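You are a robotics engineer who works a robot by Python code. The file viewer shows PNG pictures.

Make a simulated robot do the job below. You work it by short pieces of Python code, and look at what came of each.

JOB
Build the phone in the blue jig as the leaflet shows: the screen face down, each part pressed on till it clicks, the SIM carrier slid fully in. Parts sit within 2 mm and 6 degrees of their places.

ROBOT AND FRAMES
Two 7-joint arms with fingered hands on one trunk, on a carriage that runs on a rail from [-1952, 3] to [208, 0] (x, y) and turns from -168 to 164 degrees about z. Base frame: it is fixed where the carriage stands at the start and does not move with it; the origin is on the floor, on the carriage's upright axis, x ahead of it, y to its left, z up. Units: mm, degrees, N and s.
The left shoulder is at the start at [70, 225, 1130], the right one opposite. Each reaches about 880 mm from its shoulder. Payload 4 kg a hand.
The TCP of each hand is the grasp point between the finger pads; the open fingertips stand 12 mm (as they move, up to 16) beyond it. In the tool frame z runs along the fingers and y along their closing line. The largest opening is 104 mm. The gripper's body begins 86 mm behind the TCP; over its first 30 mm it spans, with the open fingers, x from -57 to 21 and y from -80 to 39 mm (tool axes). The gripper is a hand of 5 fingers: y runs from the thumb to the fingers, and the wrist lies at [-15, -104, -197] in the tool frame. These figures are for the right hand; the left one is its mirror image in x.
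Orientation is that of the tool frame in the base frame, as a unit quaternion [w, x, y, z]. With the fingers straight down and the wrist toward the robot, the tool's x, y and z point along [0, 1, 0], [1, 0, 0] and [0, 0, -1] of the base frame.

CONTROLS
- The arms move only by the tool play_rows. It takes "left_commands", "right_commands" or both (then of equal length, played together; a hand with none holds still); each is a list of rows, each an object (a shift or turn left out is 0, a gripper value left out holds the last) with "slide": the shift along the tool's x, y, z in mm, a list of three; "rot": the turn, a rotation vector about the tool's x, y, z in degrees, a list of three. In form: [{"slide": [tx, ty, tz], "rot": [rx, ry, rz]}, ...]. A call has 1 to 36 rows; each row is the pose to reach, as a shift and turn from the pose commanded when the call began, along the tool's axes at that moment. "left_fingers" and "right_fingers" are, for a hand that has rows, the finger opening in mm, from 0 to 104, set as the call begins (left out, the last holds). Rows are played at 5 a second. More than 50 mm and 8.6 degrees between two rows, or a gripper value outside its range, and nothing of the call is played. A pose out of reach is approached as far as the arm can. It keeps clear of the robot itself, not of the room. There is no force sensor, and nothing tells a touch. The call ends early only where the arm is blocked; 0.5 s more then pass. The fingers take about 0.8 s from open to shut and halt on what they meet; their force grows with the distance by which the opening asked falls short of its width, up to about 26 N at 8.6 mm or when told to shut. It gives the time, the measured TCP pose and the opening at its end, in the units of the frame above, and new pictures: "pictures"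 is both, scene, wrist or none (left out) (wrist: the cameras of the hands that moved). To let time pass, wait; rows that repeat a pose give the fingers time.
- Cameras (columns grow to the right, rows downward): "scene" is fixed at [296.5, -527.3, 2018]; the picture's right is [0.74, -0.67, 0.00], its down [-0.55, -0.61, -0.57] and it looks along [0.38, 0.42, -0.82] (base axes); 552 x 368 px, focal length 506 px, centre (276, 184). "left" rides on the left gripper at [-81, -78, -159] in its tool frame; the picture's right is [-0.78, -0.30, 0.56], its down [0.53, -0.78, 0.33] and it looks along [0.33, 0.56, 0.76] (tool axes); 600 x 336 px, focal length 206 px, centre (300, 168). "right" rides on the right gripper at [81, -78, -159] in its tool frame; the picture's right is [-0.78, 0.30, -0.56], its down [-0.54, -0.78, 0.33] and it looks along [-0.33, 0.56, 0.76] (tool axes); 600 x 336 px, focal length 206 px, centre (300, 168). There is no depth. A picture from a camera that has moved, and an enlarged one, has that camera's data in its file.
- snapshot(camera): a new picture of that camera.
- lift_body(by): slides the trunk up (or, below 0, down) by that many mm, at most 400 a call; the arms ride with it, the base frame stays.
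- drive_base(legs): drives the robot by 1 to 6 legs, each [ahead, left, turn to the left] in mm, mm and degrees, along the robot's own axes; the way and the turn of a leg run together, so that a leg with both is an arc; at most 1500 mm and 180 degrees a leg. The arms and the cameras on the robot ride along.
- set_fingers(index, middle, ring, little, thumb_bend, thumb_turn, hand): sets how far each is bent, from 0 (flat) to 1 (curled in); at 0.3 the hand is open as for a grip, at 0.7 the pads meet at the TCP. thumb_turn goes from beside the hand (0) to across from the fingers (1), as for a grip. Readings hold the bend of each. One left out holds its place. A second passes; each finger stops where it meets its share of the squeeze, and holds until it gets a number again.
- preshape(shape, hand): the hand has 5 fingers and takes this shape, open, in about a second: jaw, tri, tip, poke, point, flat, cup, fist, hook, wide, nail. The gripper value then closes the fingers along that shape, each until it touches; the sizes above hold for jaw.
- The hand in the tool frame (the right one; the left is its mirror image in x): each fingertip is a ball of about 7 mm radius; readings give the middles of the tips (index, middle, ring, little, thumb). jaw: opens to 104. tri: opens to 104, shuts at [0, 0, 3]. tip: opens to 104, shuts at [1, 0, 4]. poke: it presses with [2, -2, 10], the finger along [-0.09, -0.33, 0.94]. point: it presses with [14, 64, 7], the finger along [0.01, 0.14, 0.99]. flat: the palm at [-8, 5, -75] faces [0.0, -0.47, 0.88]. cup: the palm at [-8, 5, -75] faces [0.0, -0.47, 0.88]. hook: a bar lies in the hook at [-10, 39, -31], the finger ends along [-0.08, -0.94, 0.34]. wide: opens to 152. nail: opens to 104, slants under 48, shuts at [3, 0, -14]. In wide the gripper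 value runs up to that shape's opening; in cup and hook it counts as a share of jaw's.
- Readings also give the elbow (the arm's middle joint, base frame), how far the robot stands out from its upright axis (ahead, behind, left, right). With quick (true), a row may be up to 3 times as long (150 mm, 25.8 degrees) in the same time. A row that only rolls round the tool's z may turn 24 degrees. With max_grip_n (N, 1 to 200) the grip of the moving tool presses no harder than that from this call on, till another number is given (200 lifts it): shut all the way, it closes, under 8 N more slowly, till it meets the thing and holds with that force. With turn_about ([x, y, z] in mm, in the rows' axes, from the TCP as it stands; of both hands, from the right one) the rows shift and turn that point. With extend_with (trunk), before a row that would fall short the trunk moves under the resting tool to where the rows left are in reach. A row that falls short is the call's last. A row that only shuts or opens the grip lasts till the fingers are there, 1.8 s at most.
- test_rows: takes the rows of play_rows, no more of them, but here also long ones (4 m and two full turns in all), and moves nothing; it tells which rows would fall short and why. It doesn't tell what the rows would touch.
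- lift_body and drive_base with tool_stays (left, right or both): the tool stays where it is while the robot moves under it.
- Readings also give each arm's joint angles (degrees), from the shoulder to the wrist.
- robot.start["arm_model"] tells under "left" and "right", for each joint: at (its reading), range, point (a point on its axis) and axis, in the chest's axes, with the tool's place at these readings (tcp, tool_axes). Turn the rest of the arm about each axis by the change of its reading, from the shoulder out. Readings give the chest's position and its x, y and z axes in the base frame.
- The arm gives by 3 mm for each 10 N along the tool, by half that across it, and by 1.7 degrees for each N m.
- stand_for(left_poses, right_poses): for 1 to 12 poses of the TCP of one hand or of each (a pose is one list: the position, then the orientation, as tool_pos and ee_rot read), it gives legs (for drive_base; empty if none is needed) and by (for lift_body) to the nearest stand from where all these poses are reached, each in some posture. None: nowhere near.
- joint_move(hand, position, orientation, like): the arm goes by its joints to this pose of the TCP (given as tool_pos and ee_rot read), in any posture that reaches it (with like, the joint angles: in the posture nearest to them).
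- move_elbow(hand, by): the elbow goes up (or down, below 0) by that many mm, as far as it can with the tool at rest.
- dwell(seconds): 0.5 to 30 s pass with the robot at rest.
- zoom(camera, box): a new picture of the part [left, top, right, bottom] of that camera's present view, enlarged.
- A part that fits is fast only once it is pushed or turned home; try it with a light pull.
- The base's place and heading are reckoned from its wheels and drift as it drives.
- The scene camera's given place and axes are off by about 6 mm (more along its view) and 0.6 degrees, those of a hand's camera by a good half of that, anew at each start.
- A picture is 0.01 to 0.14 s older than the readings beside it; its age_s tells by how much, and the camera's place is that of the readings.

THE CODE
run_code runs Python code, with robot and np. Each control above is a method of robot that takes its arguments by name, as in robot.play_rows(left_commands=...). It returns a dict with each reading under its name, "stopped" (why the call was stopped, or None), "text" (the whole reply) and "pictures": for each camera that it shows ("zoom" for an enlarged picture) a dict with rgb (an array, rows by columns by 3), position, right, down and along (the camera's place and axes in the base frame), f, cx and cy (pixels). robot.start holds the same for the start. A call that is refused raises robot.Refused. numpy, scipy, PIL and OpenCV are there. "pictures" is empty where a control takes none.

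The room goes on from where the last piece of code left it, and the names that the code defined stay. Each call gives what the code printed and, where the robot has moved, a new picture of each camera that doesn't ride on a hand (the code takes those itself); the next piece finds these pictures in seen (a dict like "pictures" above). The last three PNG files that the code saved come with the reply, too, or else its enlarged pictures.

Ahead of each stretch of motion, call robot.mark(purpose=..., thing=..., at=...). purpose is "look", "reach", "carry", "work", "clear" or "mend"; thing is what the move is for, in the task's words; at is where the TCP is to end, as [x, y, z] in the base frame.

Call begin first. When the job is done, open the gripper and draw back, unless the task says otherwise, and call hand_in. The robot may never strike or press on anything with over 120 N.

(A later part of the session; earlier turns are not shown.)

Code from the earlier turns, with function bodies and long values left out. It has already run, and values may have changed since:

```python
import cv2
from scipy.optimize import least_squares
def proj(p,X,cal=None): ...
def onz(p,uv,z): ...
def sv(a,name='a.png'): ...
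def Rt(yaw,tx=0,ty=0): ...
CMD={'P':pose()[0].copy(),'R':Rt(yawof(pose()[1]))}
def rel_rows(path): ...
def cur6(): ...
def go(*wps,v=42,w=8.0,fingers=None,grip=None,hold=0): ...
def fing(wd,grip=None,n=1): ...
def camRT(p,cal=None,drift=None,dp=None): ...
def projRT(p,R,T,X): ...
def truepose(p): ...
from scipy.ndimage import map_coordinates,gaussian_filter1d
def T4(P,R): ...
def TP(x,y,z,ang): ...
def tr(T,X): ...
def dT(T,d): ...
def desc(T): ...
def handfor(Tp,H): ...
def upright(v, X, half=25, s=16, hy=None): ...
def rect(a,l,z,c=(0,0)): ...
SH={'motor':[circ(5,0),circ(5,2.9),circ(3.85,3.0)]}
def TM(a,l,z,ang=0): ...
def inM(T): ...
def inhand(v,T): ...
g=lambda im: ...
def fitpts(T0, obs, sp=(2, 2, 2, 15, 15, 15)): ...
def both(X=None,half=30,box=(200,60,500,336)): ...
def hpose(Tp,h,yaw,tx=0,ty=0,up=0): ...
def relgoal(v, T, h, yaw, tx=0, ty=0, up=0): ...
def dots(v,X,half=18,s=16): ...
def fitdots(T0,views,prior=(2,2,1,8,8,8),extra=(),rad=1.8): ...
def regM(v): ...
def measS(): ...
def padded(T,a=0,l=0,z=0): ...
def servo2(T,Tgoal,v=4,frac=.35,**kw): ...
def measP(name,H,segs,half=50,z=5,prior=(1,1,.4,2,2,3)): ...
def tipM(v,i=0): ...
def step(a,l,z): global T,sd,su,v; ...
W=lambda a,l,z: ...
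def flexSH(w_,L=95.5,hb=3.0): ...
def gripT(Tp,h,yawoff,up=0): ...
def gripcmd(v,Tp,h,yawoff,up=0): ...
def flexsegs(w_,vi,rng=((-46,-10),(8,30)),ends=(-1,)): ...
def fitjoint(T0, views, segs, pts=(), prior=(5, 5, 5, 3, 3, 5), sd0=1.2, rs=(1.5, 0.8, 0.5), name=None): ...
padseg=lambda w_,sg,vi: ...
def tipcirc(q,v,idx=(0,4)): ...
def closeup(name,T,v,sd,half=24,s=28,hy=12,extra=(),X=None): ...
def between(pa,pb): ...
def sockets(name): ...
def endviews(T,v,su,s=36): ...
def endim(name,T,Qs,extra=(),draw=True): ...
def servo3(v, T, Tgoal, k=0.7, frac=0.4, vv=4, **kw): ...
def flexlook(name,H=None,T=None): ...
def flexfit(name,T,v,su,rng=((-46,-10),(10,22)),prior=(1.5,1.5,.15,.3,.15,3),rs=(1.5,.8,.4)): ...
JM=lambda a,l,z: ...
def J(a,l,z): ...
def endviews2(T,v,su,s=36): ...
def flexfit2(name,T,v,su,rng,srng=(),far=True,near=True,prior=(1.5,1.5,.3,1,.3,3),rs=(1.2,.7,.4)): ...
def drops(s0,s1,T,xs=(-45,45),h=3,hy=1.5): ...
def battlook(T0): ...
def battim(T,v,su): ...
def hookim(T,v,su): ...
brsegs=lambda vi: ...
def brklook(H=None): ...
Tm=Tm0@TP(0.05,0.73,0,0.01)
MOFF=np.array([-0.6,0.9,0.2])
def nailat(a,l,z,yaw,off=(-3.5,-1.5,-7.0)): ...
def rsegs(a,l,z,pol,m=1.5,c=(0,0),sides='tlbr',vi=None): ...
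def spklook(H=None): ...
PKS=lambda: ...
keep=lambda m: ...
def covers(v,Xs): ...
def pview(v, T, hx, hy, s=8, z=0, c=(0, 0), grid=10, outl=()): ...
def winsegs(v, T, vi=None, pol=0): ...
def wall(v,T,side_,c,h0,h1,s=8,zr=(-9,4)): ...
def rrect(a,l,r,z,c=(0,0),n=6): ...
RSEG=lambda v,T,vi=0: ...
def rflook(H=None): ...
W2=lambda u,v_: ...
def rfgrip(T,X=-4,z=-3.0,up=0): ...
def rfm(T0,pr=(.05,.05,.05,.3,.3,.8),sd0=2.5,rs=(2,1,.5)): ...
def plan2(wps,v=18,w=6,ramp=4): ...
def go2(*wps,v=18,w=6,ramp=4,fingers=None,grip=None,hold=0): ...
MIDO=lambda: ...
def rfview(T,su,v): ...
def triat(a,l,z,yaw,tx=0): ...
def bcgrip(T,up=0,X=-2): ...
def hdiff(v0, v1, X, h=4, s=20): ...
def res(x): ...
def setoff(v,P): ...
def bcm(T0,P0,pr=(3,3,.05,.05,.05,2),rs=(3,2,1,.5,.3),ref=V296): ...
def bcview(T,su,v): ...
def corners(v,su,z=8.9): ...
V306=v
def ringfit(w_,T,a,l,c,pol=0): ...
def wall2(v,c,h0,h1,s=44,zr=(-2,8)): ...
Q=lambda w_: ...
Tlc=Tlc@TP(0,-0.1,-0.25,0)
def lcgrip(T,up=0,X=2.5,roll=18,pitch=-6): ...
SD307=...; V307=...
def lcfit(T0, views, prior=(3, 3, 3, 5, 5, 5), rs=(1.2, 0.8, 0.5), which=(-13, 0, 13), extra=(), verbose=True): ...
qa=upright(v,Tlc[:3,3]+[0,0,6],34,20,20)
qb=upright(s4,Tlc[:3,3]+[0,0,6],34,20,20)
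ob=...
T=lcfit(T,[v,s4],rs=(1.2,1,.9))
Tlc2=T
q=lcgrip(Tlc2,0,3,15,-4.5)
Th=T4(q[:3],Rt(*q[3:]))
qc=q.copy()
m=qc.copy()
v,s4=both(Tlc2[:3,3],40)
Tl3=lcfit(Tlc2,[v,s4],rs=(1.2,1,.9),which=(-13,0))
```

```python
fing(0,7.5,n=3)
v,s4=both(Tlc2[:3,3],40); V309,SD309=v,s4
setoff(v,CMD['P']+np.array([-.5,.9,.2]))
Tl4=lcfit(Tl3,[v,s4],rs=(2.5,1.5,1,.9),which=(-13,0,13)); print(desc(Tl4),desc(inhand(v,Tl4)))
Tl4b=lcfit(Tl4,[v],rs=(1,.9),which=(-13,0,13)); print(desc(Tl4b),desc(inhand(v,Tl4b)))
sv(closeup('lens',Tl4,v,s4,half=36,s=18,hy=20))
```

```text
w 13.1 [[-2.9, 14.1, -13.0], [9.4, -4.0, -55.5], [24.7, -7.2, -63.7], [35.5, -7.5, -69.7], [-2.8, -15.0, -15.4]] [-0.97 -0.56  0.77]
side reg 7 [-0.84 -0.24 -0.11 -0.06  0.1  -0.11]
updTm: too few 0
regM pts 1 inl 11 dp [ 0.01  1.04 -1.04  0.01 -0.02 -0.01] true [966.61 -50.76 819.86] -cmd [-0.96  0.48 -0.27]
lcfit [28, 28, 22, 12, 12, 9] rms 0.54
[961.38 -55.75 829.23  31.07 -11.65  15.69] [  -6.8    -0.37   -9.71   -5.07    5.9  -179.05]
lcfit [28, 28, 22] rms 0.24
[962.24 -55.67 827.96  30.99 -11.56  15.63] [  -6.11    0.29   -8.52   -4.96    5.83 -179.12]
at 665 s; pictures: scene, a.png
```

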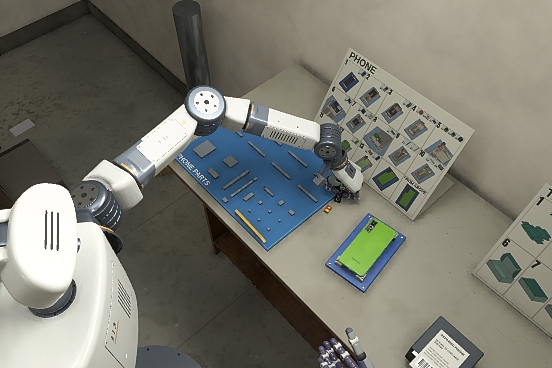

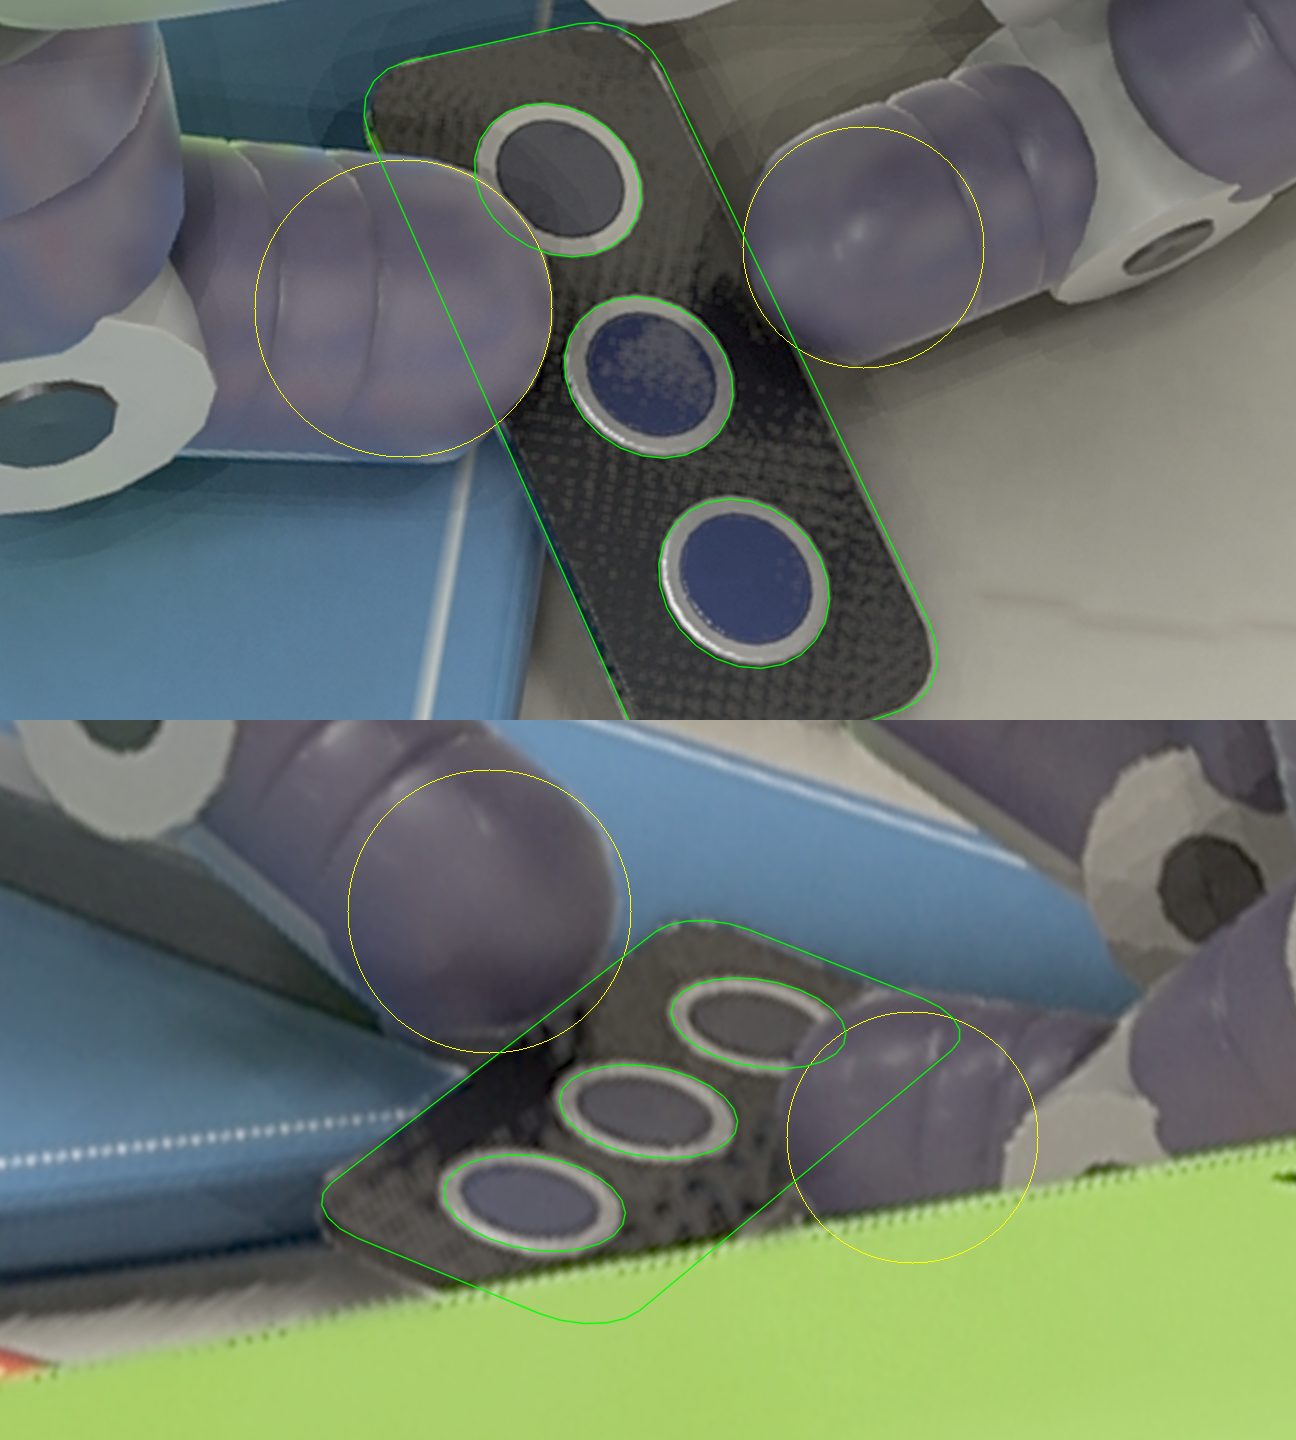

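```python
c=cur6()
robot.mark(purpose='carry',thing='camera cover',at=(TM(56.5,26,9)[:3,3]-[0,0,7]).tolist())
go2(list(c+[0,-1.5,7,0,0,0]),[c[0]-1,c[1]-12,c[2]+28,c[3]-3,9,1],v=7,w=3,ramp=3)
H0=inhand(V309,Tl4b)
v,s4=both(CMD['P']+[0,0,8],45); V310,SD310=v,s4
T0=T4(*truepose(v))@H0
Tl5=lcfit(T0,[v],rs=(2.5,1.5,1,.9)); print(desc(Tl5),desc(inhand(v,Tl5)))
Tl5b=lcfit(Tl5,[v,s4],rs=(1.5,1,.9)); print(desc(Tl5b),desc(inhand(v,Tl5b)))
sv(closeup('lens',Tl5,v,s4,half=36,s=18,hy=20))
```

```text
rows 8 t 666.9 at [964.3 -61.6 849.1] err [-2.27  1.64  0.97] w 13.1
side reg 7 [-0.78 -0.03  0.   -0.08  0.1  -0.11]
updTm: too few 0
regM pts 1 inl 20 dp [ 0.88  0.67 -1.26  0.02 -0.04 -0.02] true [965.18 -60.93 847.84] -cmd [-1.39  2.31 -0.29]
lcfit [28, 28, 23] rms 0.26
[960.55 -65.1  855.38  29.32  -7.68   9.82] [  -5.81    0.59   -7.84   -5.5     5.87 -179.31]
lcfit [28, 28, 23] rms 0.26
[960.6  -65.1  855.29  29.36  -7.77   9.77] [  -5.77    0.64   -7.75   -5.55    5.96 -179.36]
at 667 s; pictures: scene, a.png
```

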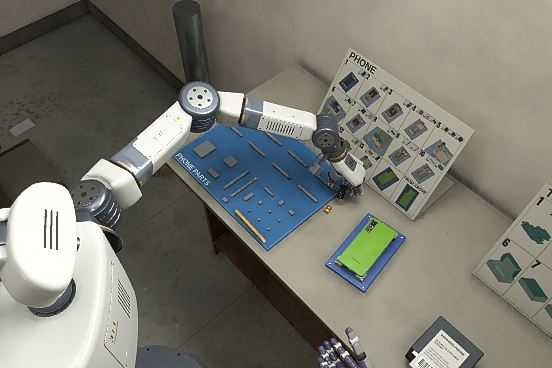

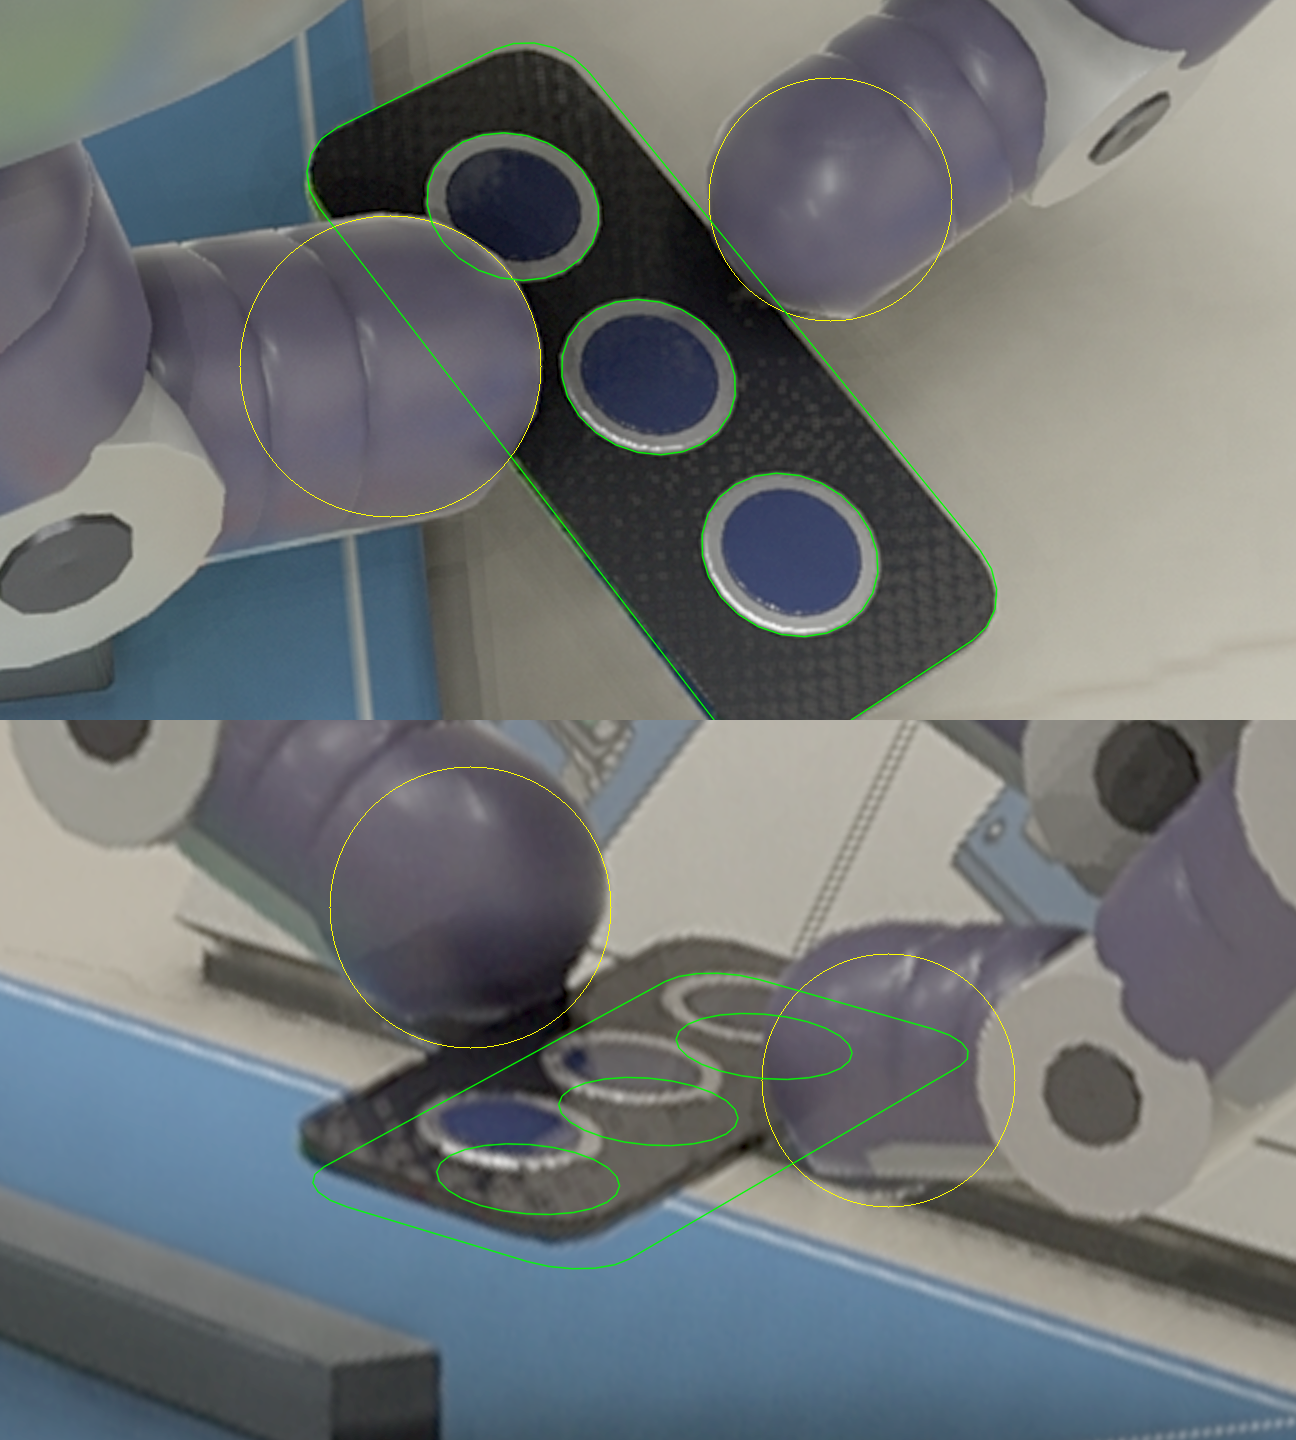

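```python
Hl=inhand(v,Tl5).copy(); Hl[:3,3]=[-6.2,0.3,-8.5]
q=handfor(TM(56.5,26,9.05+7),Hl); q[:3]-=MOFF; print(q,cur6())
c=cur6(); m=(c+q)/2; m[2]=q[2]+14; m2=q+[0,10,9,0,0,0]
print(robot.test_rows(left_commands=rel_rows(plan2([list(m),list(m2),list(q)],14,4,4)))['text'][:80])
go2(list(m),list(m2),list(q),v=14,w=4,ramp=4)
v,sd,su,T0=rflook(Hl); V311,SD311=v,sd
Tl6=lcfit(T0,[v],rs=(2.5,1.5,1,.9)); print(inM(Tl6),desc(inhand(v,Tl6)))
Tl6b=lcfit(Tl6,[v,su],rs=(2.5,1.5,1,.9)); print(inM(Tl6b),desc(inhand(v,Tl6b)))
hole=tr(TM(56.5,26,0),rrect(42,16,3,7.85))
sv(closeup('lens',Tl6b,v,su,half=36,s=18,hy=20,extra=[hole]))
```

```text
[ 944.55 -193.41  856.    -87.37   -1.31   -5.89] [966.57 -63.24 848.13 -65.44   9.     1.  ]
every row is in reach
left fingertips at the last pose, as now bent (base frame)
rows 15 t 670.2 at [ 943.9 -193.6  856.8] err [-0.65 -0.19  0.8 ] w 13.5
side reg 7 [-0.7  -0.13 -0.2  -0.05  0.1  -0.11]
updTm: too few 0
regM pts 1 inl 23 dp [ 0.61  1.48 -0.58  0.11  0.05  0.26] true [ 944.51 -192.12  856.22] -cmd [-0.04  1.29  0.23]
lcfit [28, 28, 24] rms 0.24
[57.81 25.8  14.63  0.44  0.37 -1.22] [ -5.32   0.69  -7.13  -5.62   5.55 179.5 ]
lcfit [28, 28, 24] rms 0.24
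[57.86 25.71 14.47  0.52  0.23 -1.36] [ -5.25   0.76  -6.97  -5.71   5.69 179.35]
at 670 s; pictures: scene, a.png
```

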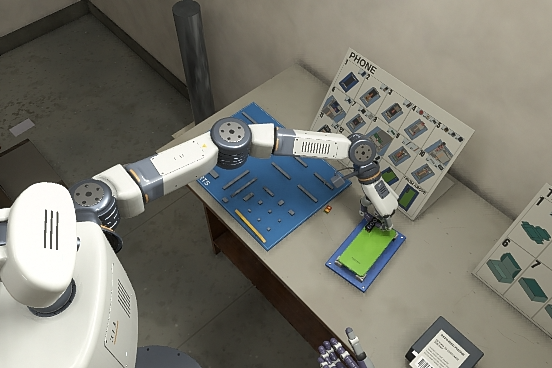

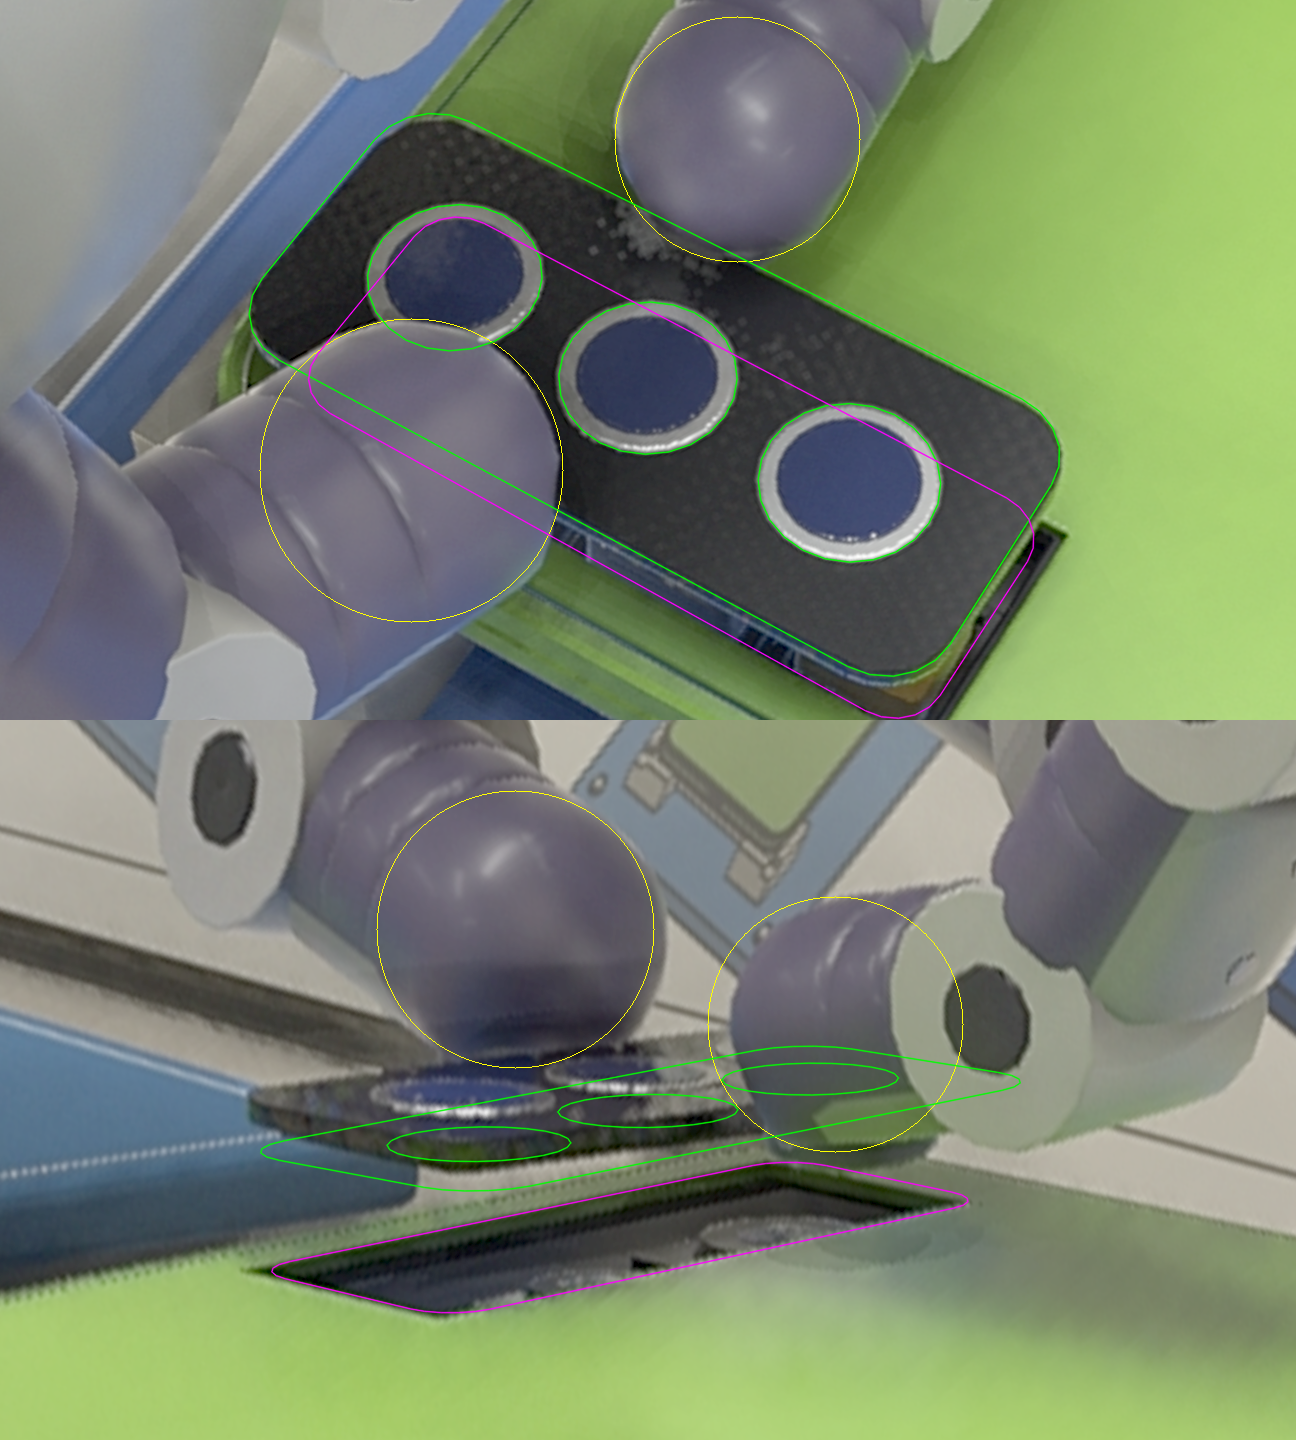

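```python
def lcfit2(T0,views,prior=(3,3,3,5,5,5,.03),rs=(1.2,.8,.5),which=(-13,0,13),sc0=.985,verbose=True):
    d=np.zeros(7); ang=np.linspace(0,2*np.pi,28,endpoint=False); rob=lambda z:np.sign(z)*np.sqrt(2*np.log1p(z*z/2))
    for r in rs:
        T=dT(T0,d[:6]); k=sc0+d[6]; D=[]
        for w_ in views:
            RT=camRT(w_); k0=w_['f']/np.linalg.norm(T[:3,3]-RT[1]); gr=cv2.GaussianBlur(w_['rgb'].astype(np.float32).min(2),(0,0),1.0); rr=r*(1.6 if w_['cam']=='right' else 1)
            for x in which:
                u=np.stack([np.cos(ang),np.sin(ang),0*ang],-1); s=np.arange(-rr,rr+.01,.05)
                P=np.array([x,0,.25])+u[:,None]*(4.5+s)[None,:,None]; uv=proj(w_,tr(T,P*k)).astype(np.float32); pr=cv2.remap(gr,uv[...,0],uv[...,1],cv2.INTER_LINEAR)
                lo=pr.min(1,keepdims=True); hi=pr.max(1,keepdims=True); wt=np.clip(pr-(lo+hi)/2,0,None); sc=(wt*s).sum(1)/(wt.sum(1)+1e-6)
                ok=((hi-lo)[:,0]>25)&(pr[:,0]<(lo+hi)[:,0]/2)&(pr[:,-1]<(lo+hi)[:,0]/2)
                if ok.sum()<5: continue
                X=np.array([x,0,.25])+u*4.5; U=proj(w_,tr(T,k*(X+u*sc[:,None]))); tg=proj(w_,tr(T,k*(X+np.stack([-u[:,1],u[:,0],0*ang],-1)*.1)))-proj(w_,tr(T,k*X)); tg/=np.linalg.norm(tg,axis=1)[:,None]
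                D.append((w_,RT,X[ok],U[ok],np.stack([-tg[:,1],tg[:,0]],1)[ok],k0))
        f=lambda d:np.r_[np.concatenate([rob(((projRT(w_,*RT,tr(dT(T0,d[:6]),X*(sc0+d[6])))-U)*N).sum(1)/k0/.08)*.5 for w_,RT,X,U,N,k0 in D]),d/np.array(prior)]
        s_=least_squares(f,d); d=s_.x
    if verbose: print('lcfit2',[len(x[2]) for x in D],'rms %.2f'%np.sqrt(np.mean(s_.fun[:-7]**2)),'scale %.4f'%(sc0+d[6]))
    return dT(T0,d[:6])
C=camRT(v)[1]; T0=Tl6.copy(); T0[:3,3]=C+(Tl6[:3,3]-C)*.985
Tl7=lcfit2(T0,[v,su],rs=(1.2,1,.9)); print(inM(Tl7),desc(inhand(v,Tl7)))
hole=tr(TM(56.5,26,0),rect(42,16,7.85)) 
out=[]
for w_ in (V306,v,su):
    out.append(pview(w_,Tm,28,14,s=22,z=7.85,c=(56.5,26),grid=5,outl=[tr(TM(56.5,26,0),rect(42,16,7.85))@np.eye(3) if False else tr(TP(56.5,26,0,0),rect(42,16,7.85))]))
sv(np.vstack(out[:2]),'b.png')
sv(closeup('lens',Tl7,v,su,half=36,s=18,hy=20,extra=[hole]))
```

```text
lcfit2 [28, 28, 24] rms 0.24 scale 0.9842
[57.03 27.01 16.88  0.53  0.21 -1.37] [ -6.43  -0.4   -9.3   -5.71   5.71 179.35]
at 670 s; pictures: b.png, a.png
```

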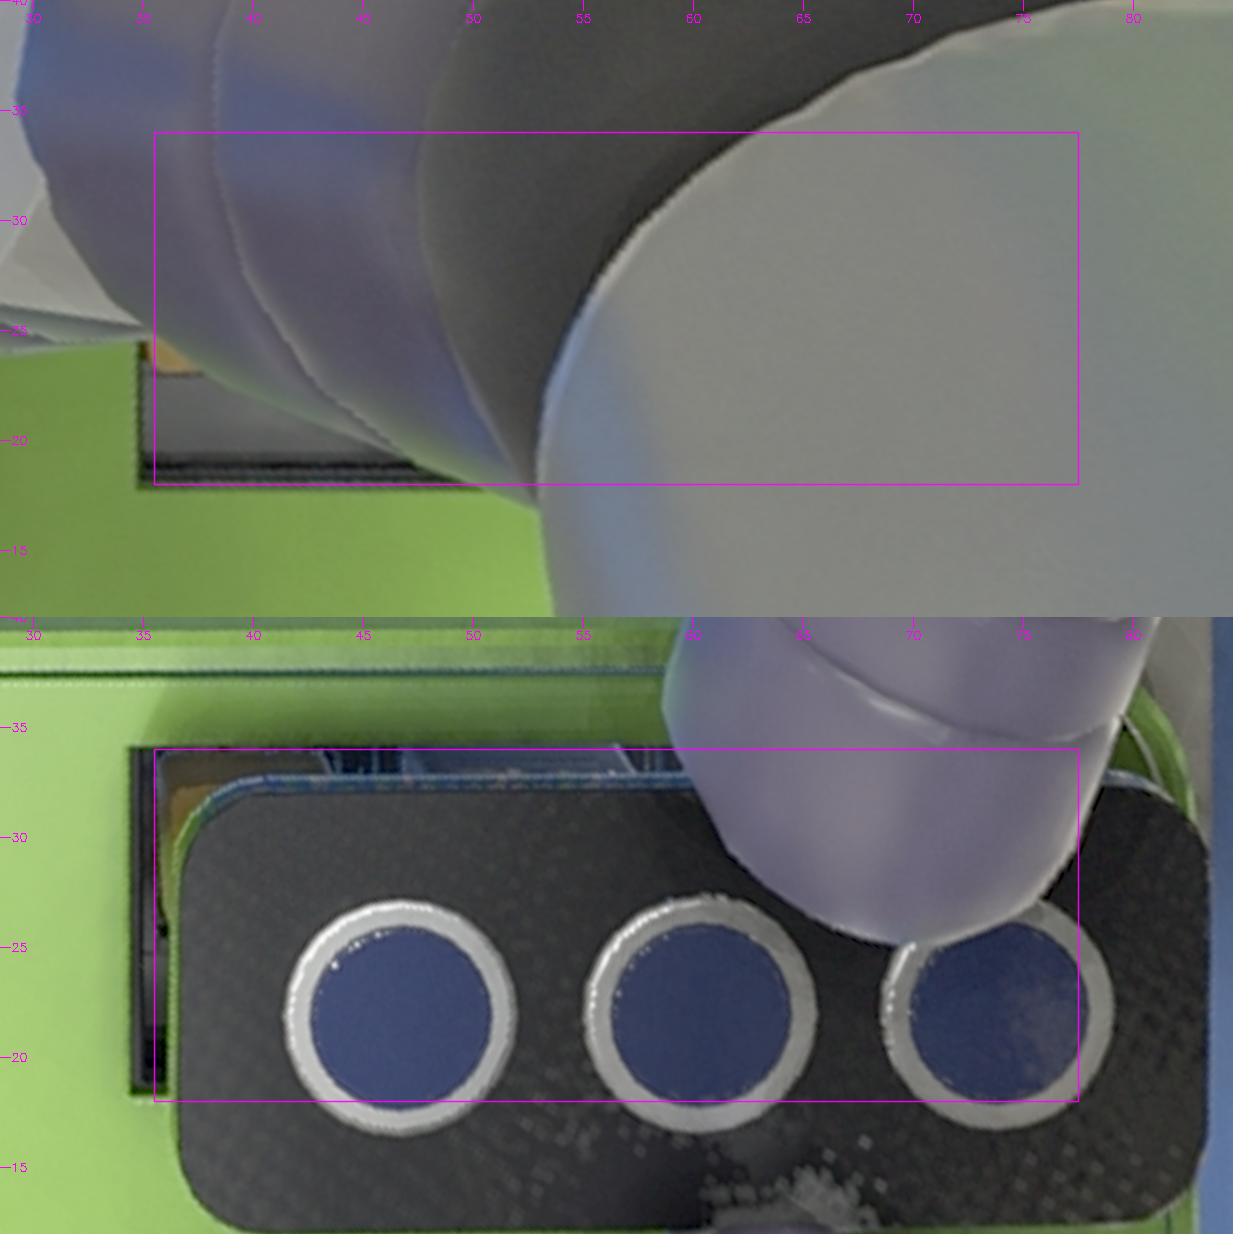

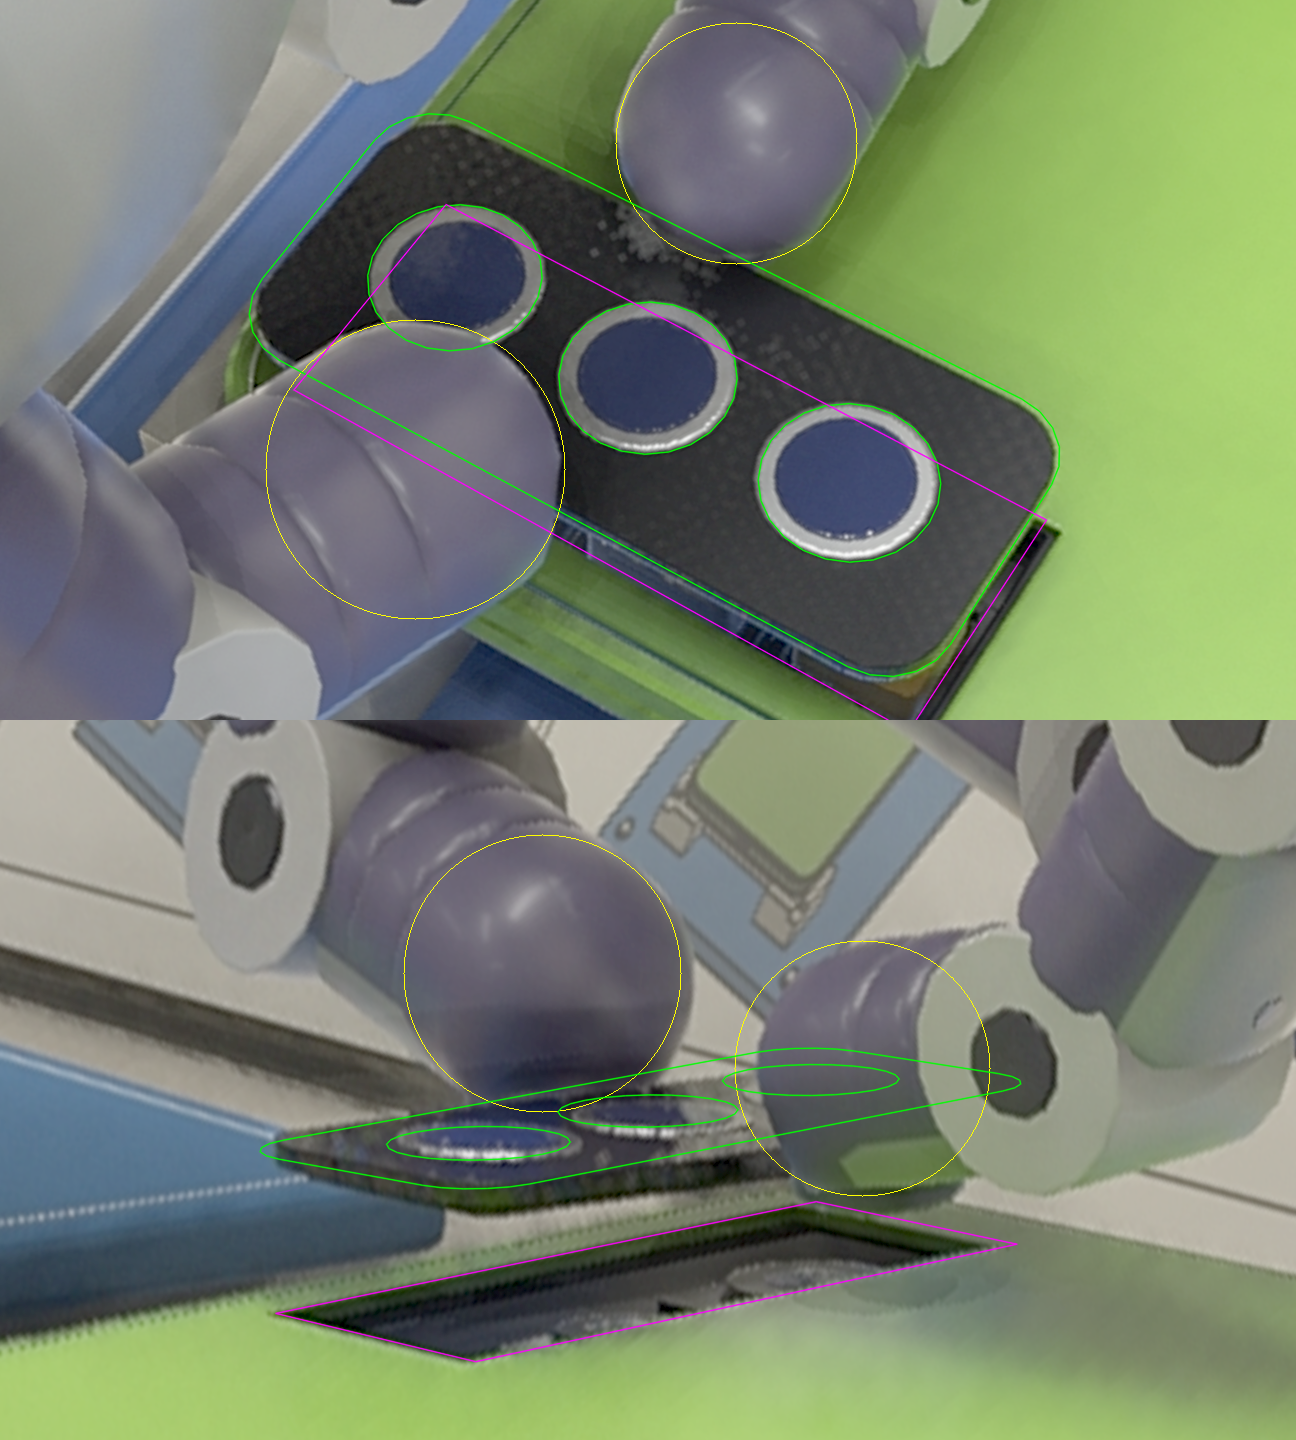

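```python
sh=Tm[:3,:3]@np.array([.8,-.2,0]); v['dp']=v['dp']+np.r_[sh,0,0,0]; Tl7[:3,3]+=sh
print(inM(Tl7),truepose(v)[0]-CMD['P'])
Hl=inhand(v,Tl7)
HOLE=(56.2,26.0)
servo3(v,Tl7,TM(*HOLE,12.2),k=.5,vv=2.5)
v,sd,su,T0=rflook(Hl); V312,SD312=v,sd
Tl8=lcfit2(T0,[v],prior=(3,3,3,5,5,5,1e-4),rs=(1.5,1,.9)); print(inM(Tl8),desc(inhand(v,Tl8)))
hole=tr(TM(*HOLE,0),rect(42,16,7.85)) 
sv(pview(v,Tm,32,18,s=20,z=7.85,c=(56.5,24),grid=5,outl=[tr(TP(*HOLE,0,0),rect(42,16,7.85))]),'b.png')
sv(closeup('lens',Tl8,v,su,half=30,s=22,hy=14,extra=[hole]))
```

```text
[57.83 26.81 16.88  0.53  0.21 -1.37] [0.78 1.21 0.22]
t 671.3 at [ 942.8 -195.6  850.8] err [-0.93 -1.49 -0.53] rot err [ 0.04 -0.08 -0.06] w 13.5
side reg 7 [-0.89 -0.2  -0.22 -0.05  0.09 -0.12]
updTm: too few 0
regM pts 1 inl 27 dp [-0.06  1.44 -0.59  0.1   0.08  0.12] true [ 942.74 -194.16  850.21] -cmd [-0.99 -0.05 -1.11]
lcfit2 [28, 28, 22] rms 0.23 scale 0.9850
[54.9  25.12 10.93 -0.06  0.21 -0.03] [ -6.51  -0.45  -9.35  -5.91   5.43 179.12]
at 671 s; pictures: scene, b.png, a.png
```

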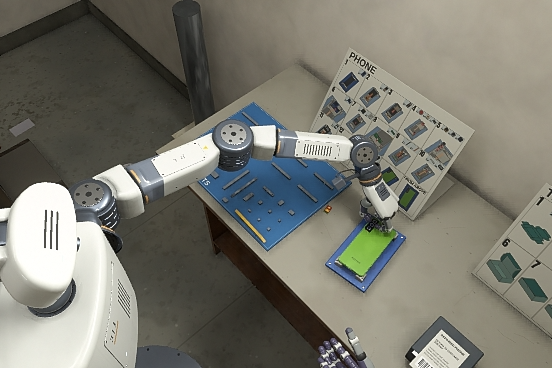

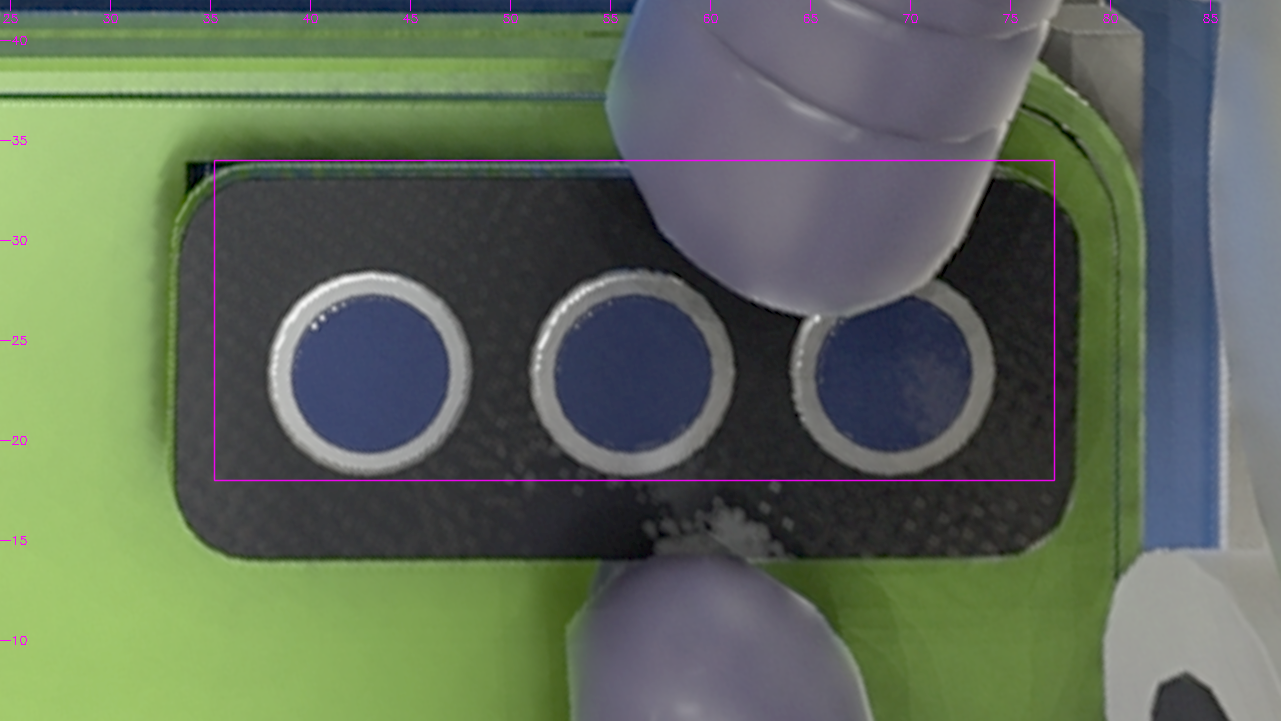

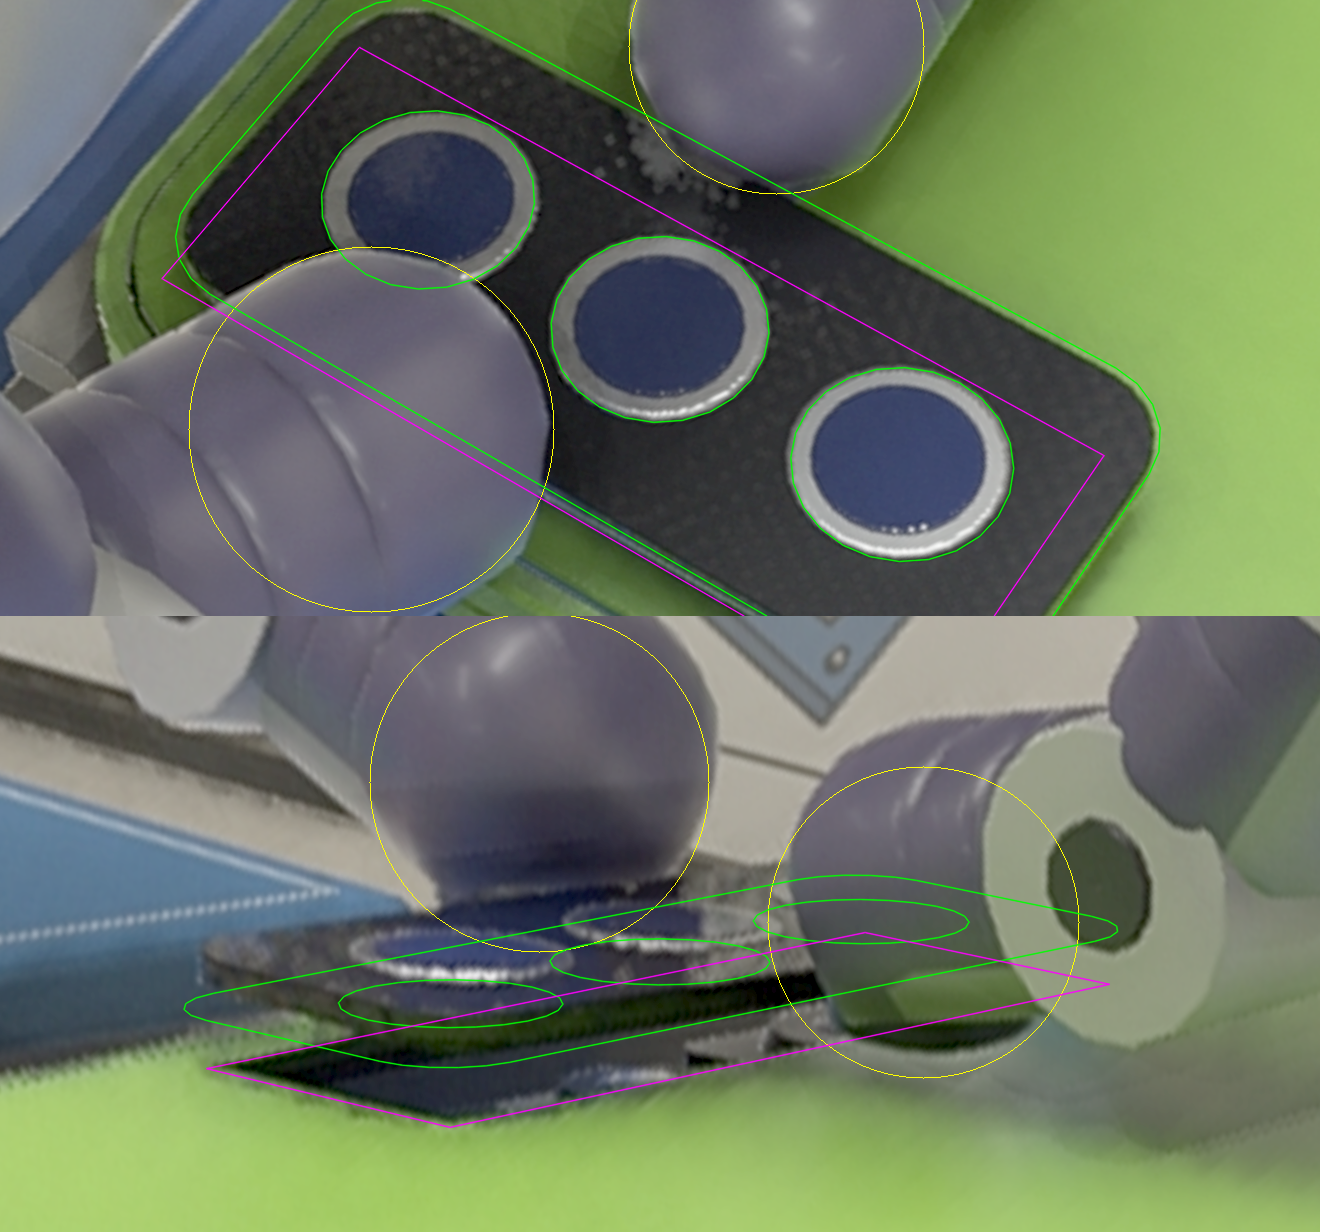

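```python
for w_ in (V311,V312): print(w_['raw'][0],w_['pose'][0],w_['dp'])
print(CMD['P'])
print([k for k in SH]); print(SH['back'][0].min(0),SH['back'][0].max(0)) if 'back' in SH else None
q=upright(su,TM(*HOLE,11)[:3,3],24,30,8); sv(g(q['rgb']))
```

```text
[ 943.44 -193.34  857.25] [ 943.9 -193.6  856.8] [ 1.43  1.39 -0.58  0.11  0.05  0.26]
[ 942.89 -195.02  852.84] [ 942.8 -195.6  850.8] [-0.06  1.44 -0.59  0.1   0.08  0.12]
[ 943.73 -194.11  851.33]
['motor', 'sens', 'ear', 'camG', 'camS', 'camB', 'fxB', 'fe', 'main', 'batt', 'shield', 'sub', 'fk', 'fo', 'brk', 'spk', 'rear', 'back', 'lens']
[-81.5 -37.    0. ] [81.5 37.   0. ]
at 671 s; pictures: a.png
```

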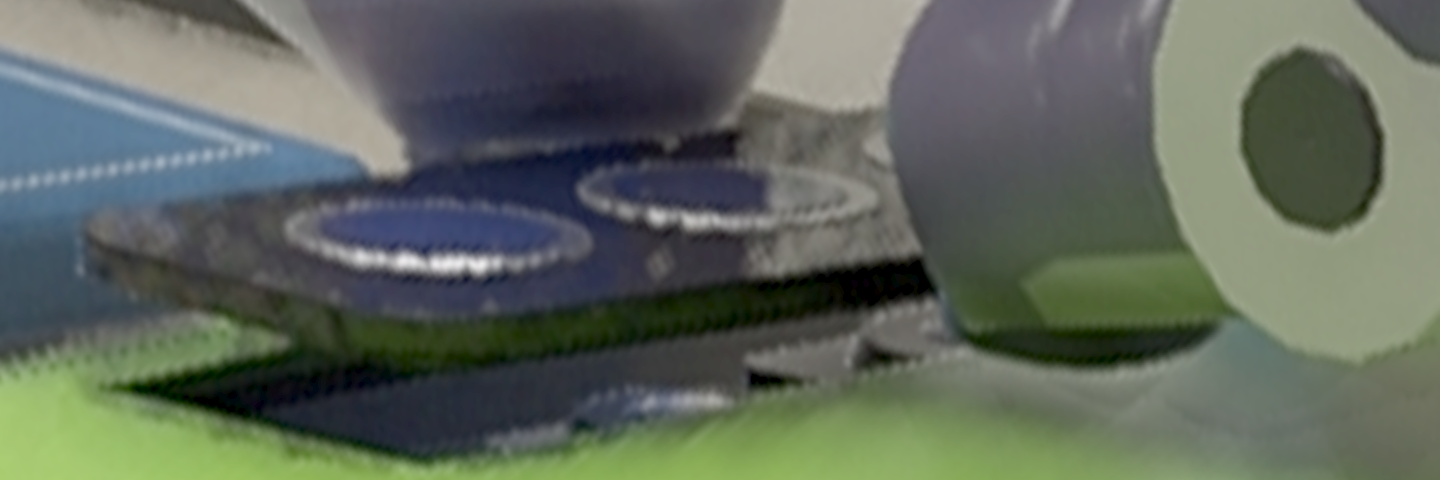

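```python
def ringobs(w_,T,k=.985,r=1.0,which=(-13,0,13)):
    ang=np.linspace(0,2*np.pi,28,endpoint=False); D=[]; gr=cv2.GaussianBlur(w_['rgb'].astype(np.float32).min(2),(0,0),1.0)
    for x in which:
        u=np.stack([np.cos(ang),np.sin(ang),0*ang],-1); s=np.arange(-r,r+.01,.05)
        P=np.array([x,0,.25])+u[:,None]*(4.5+s)[None,:,None]; uv=proj(w_,tr(T,P*k)).astype(np.float32); pr=cv2.remap(gr,uv[...,0],uv[...,1],cv2.INTER_LINEAR)
        lo=pr.min(1,keepdims=True); hi=pr.max(1,keepdims=True); wt=np.clip(pr-(lo+hi)/2,0,None); sc=(wt*s).sum(1)/(wt.sum(1)+1e-6)
        ok=((hi-lo)[:,0]>25)&(pr[:,0]<(lo+hi)[:,0]/2)&(pr[:,-1]<(lo+hi)[:,0]/2)
        if ok.sum()<5: continue
        X=np.array([x,0,.25])+u*4.5; U=proj(w_,tr(T,k*(X+u*sc[:,None]))); tg=proj(w_,tr(T,k*(X+np.stack([-u[:,1],u[:,0],0*ang],-1)*.1)))-proj(w_,tr(T,k*X)); tg/=np.linalg.norm(tg,axis=1)[:,None]
        D.append((X[ok],U[ok],np.stack([-tg[:,1],tg[:,0]],1)[ok]))
    return [np.vstack([d[i] for d in D]) for i in range(3)]
def seamobs(w_,A,B,r=2.0):
    # darkest line near the segment A-B (phone frame); returns pixels
    A=np.array(A,float);B=np.array(B,float); n=int(np.linalg.norm(B-A)); t=(np.arange(n)+.5)/n; X=A+np.outer(t,B-A); d=(B-A)/np.linalg.norm(B-A); nn=np.array([-d[1],d[0],0]); s=np.arange(-r,r,.04)
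    uv=proj(w_,tr(Tm,X[:,None]+s[None,:,None]*nn)).astype(np.float32); pr=cv2.remap(w_['rgb'][...,1].astype(np.float32),uv[...,0],uv[...,1],cv2.INTER_CUBIC)
    pr=gaussian_filter1d(gaussian_filter1d(pr,1.5,axis=0),3,axis=1,order=2); pr[:,:8]=0; pr[:,-8:]=0; o=s[pr.argmax(1)]; md=np.median(o); ok=abs(o-md)<.25
    return proj(w_,tr(Tm,X[ok]+o[ok,None]*nn)),md,ok.mean()
def onM(w_,uv,z,dp=None):
    R,T=camRT(w_,dp=dp); d=np.c_[(uv[:,0]+.5-w_['cx'])/w_['f'],(uv[:,1]+.5-w_['cy'])/w_['f'],np.ones(len(uv))]@R.T
    Mi=np.linalg.inv(Tm); T=tr(Mi,T); d=d@Mi[:3,:3].T; return T+d*((z-T[2])/d[:,2])[:,None]
print(onM(v,proj(v,tr(Tm,[[50,20,7.85]])),7.85))
sv(np.vstack([pview(v,Tm,90,45,s=8,z=7.85,grid=10),pview(V311,Tm,90,45,s=8,z=7.85,grid=10)]))
for w_ in (V311,V312):
    print([np.round(seamobs(w_,*ab)[1:],2) for ab in (([0,37,7.85],[50,37,7.85]),([-50,37,7.85],[0,37,7.85]),([81.5,14,7.85],[81.5,30,7.85]),([-40,-37,7.85],[20,-37,7.85]))])
for p in [(103,386),(430,462)]: print(onM(q,np.array([p]),7.85) if False else tr(np.linalg.inv(Tm),onz(q,p,Tm[2,3]+7.85)))
```

```text
[[50.   20.    7.85]]
[array([0.16, 1.  ]), array([0., 1.]), array([1.52, 0.62]), array([-0.08,  1.  ])]
[array([0.2, 1. ]), array([0.36, 1.  ]), array([1.16, 0.56]), array([0.96, 1.  ])]
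[35.7  33.88  7.95]
[35.98 18.49  7.94]
at 671 s; pictures: a.png
```

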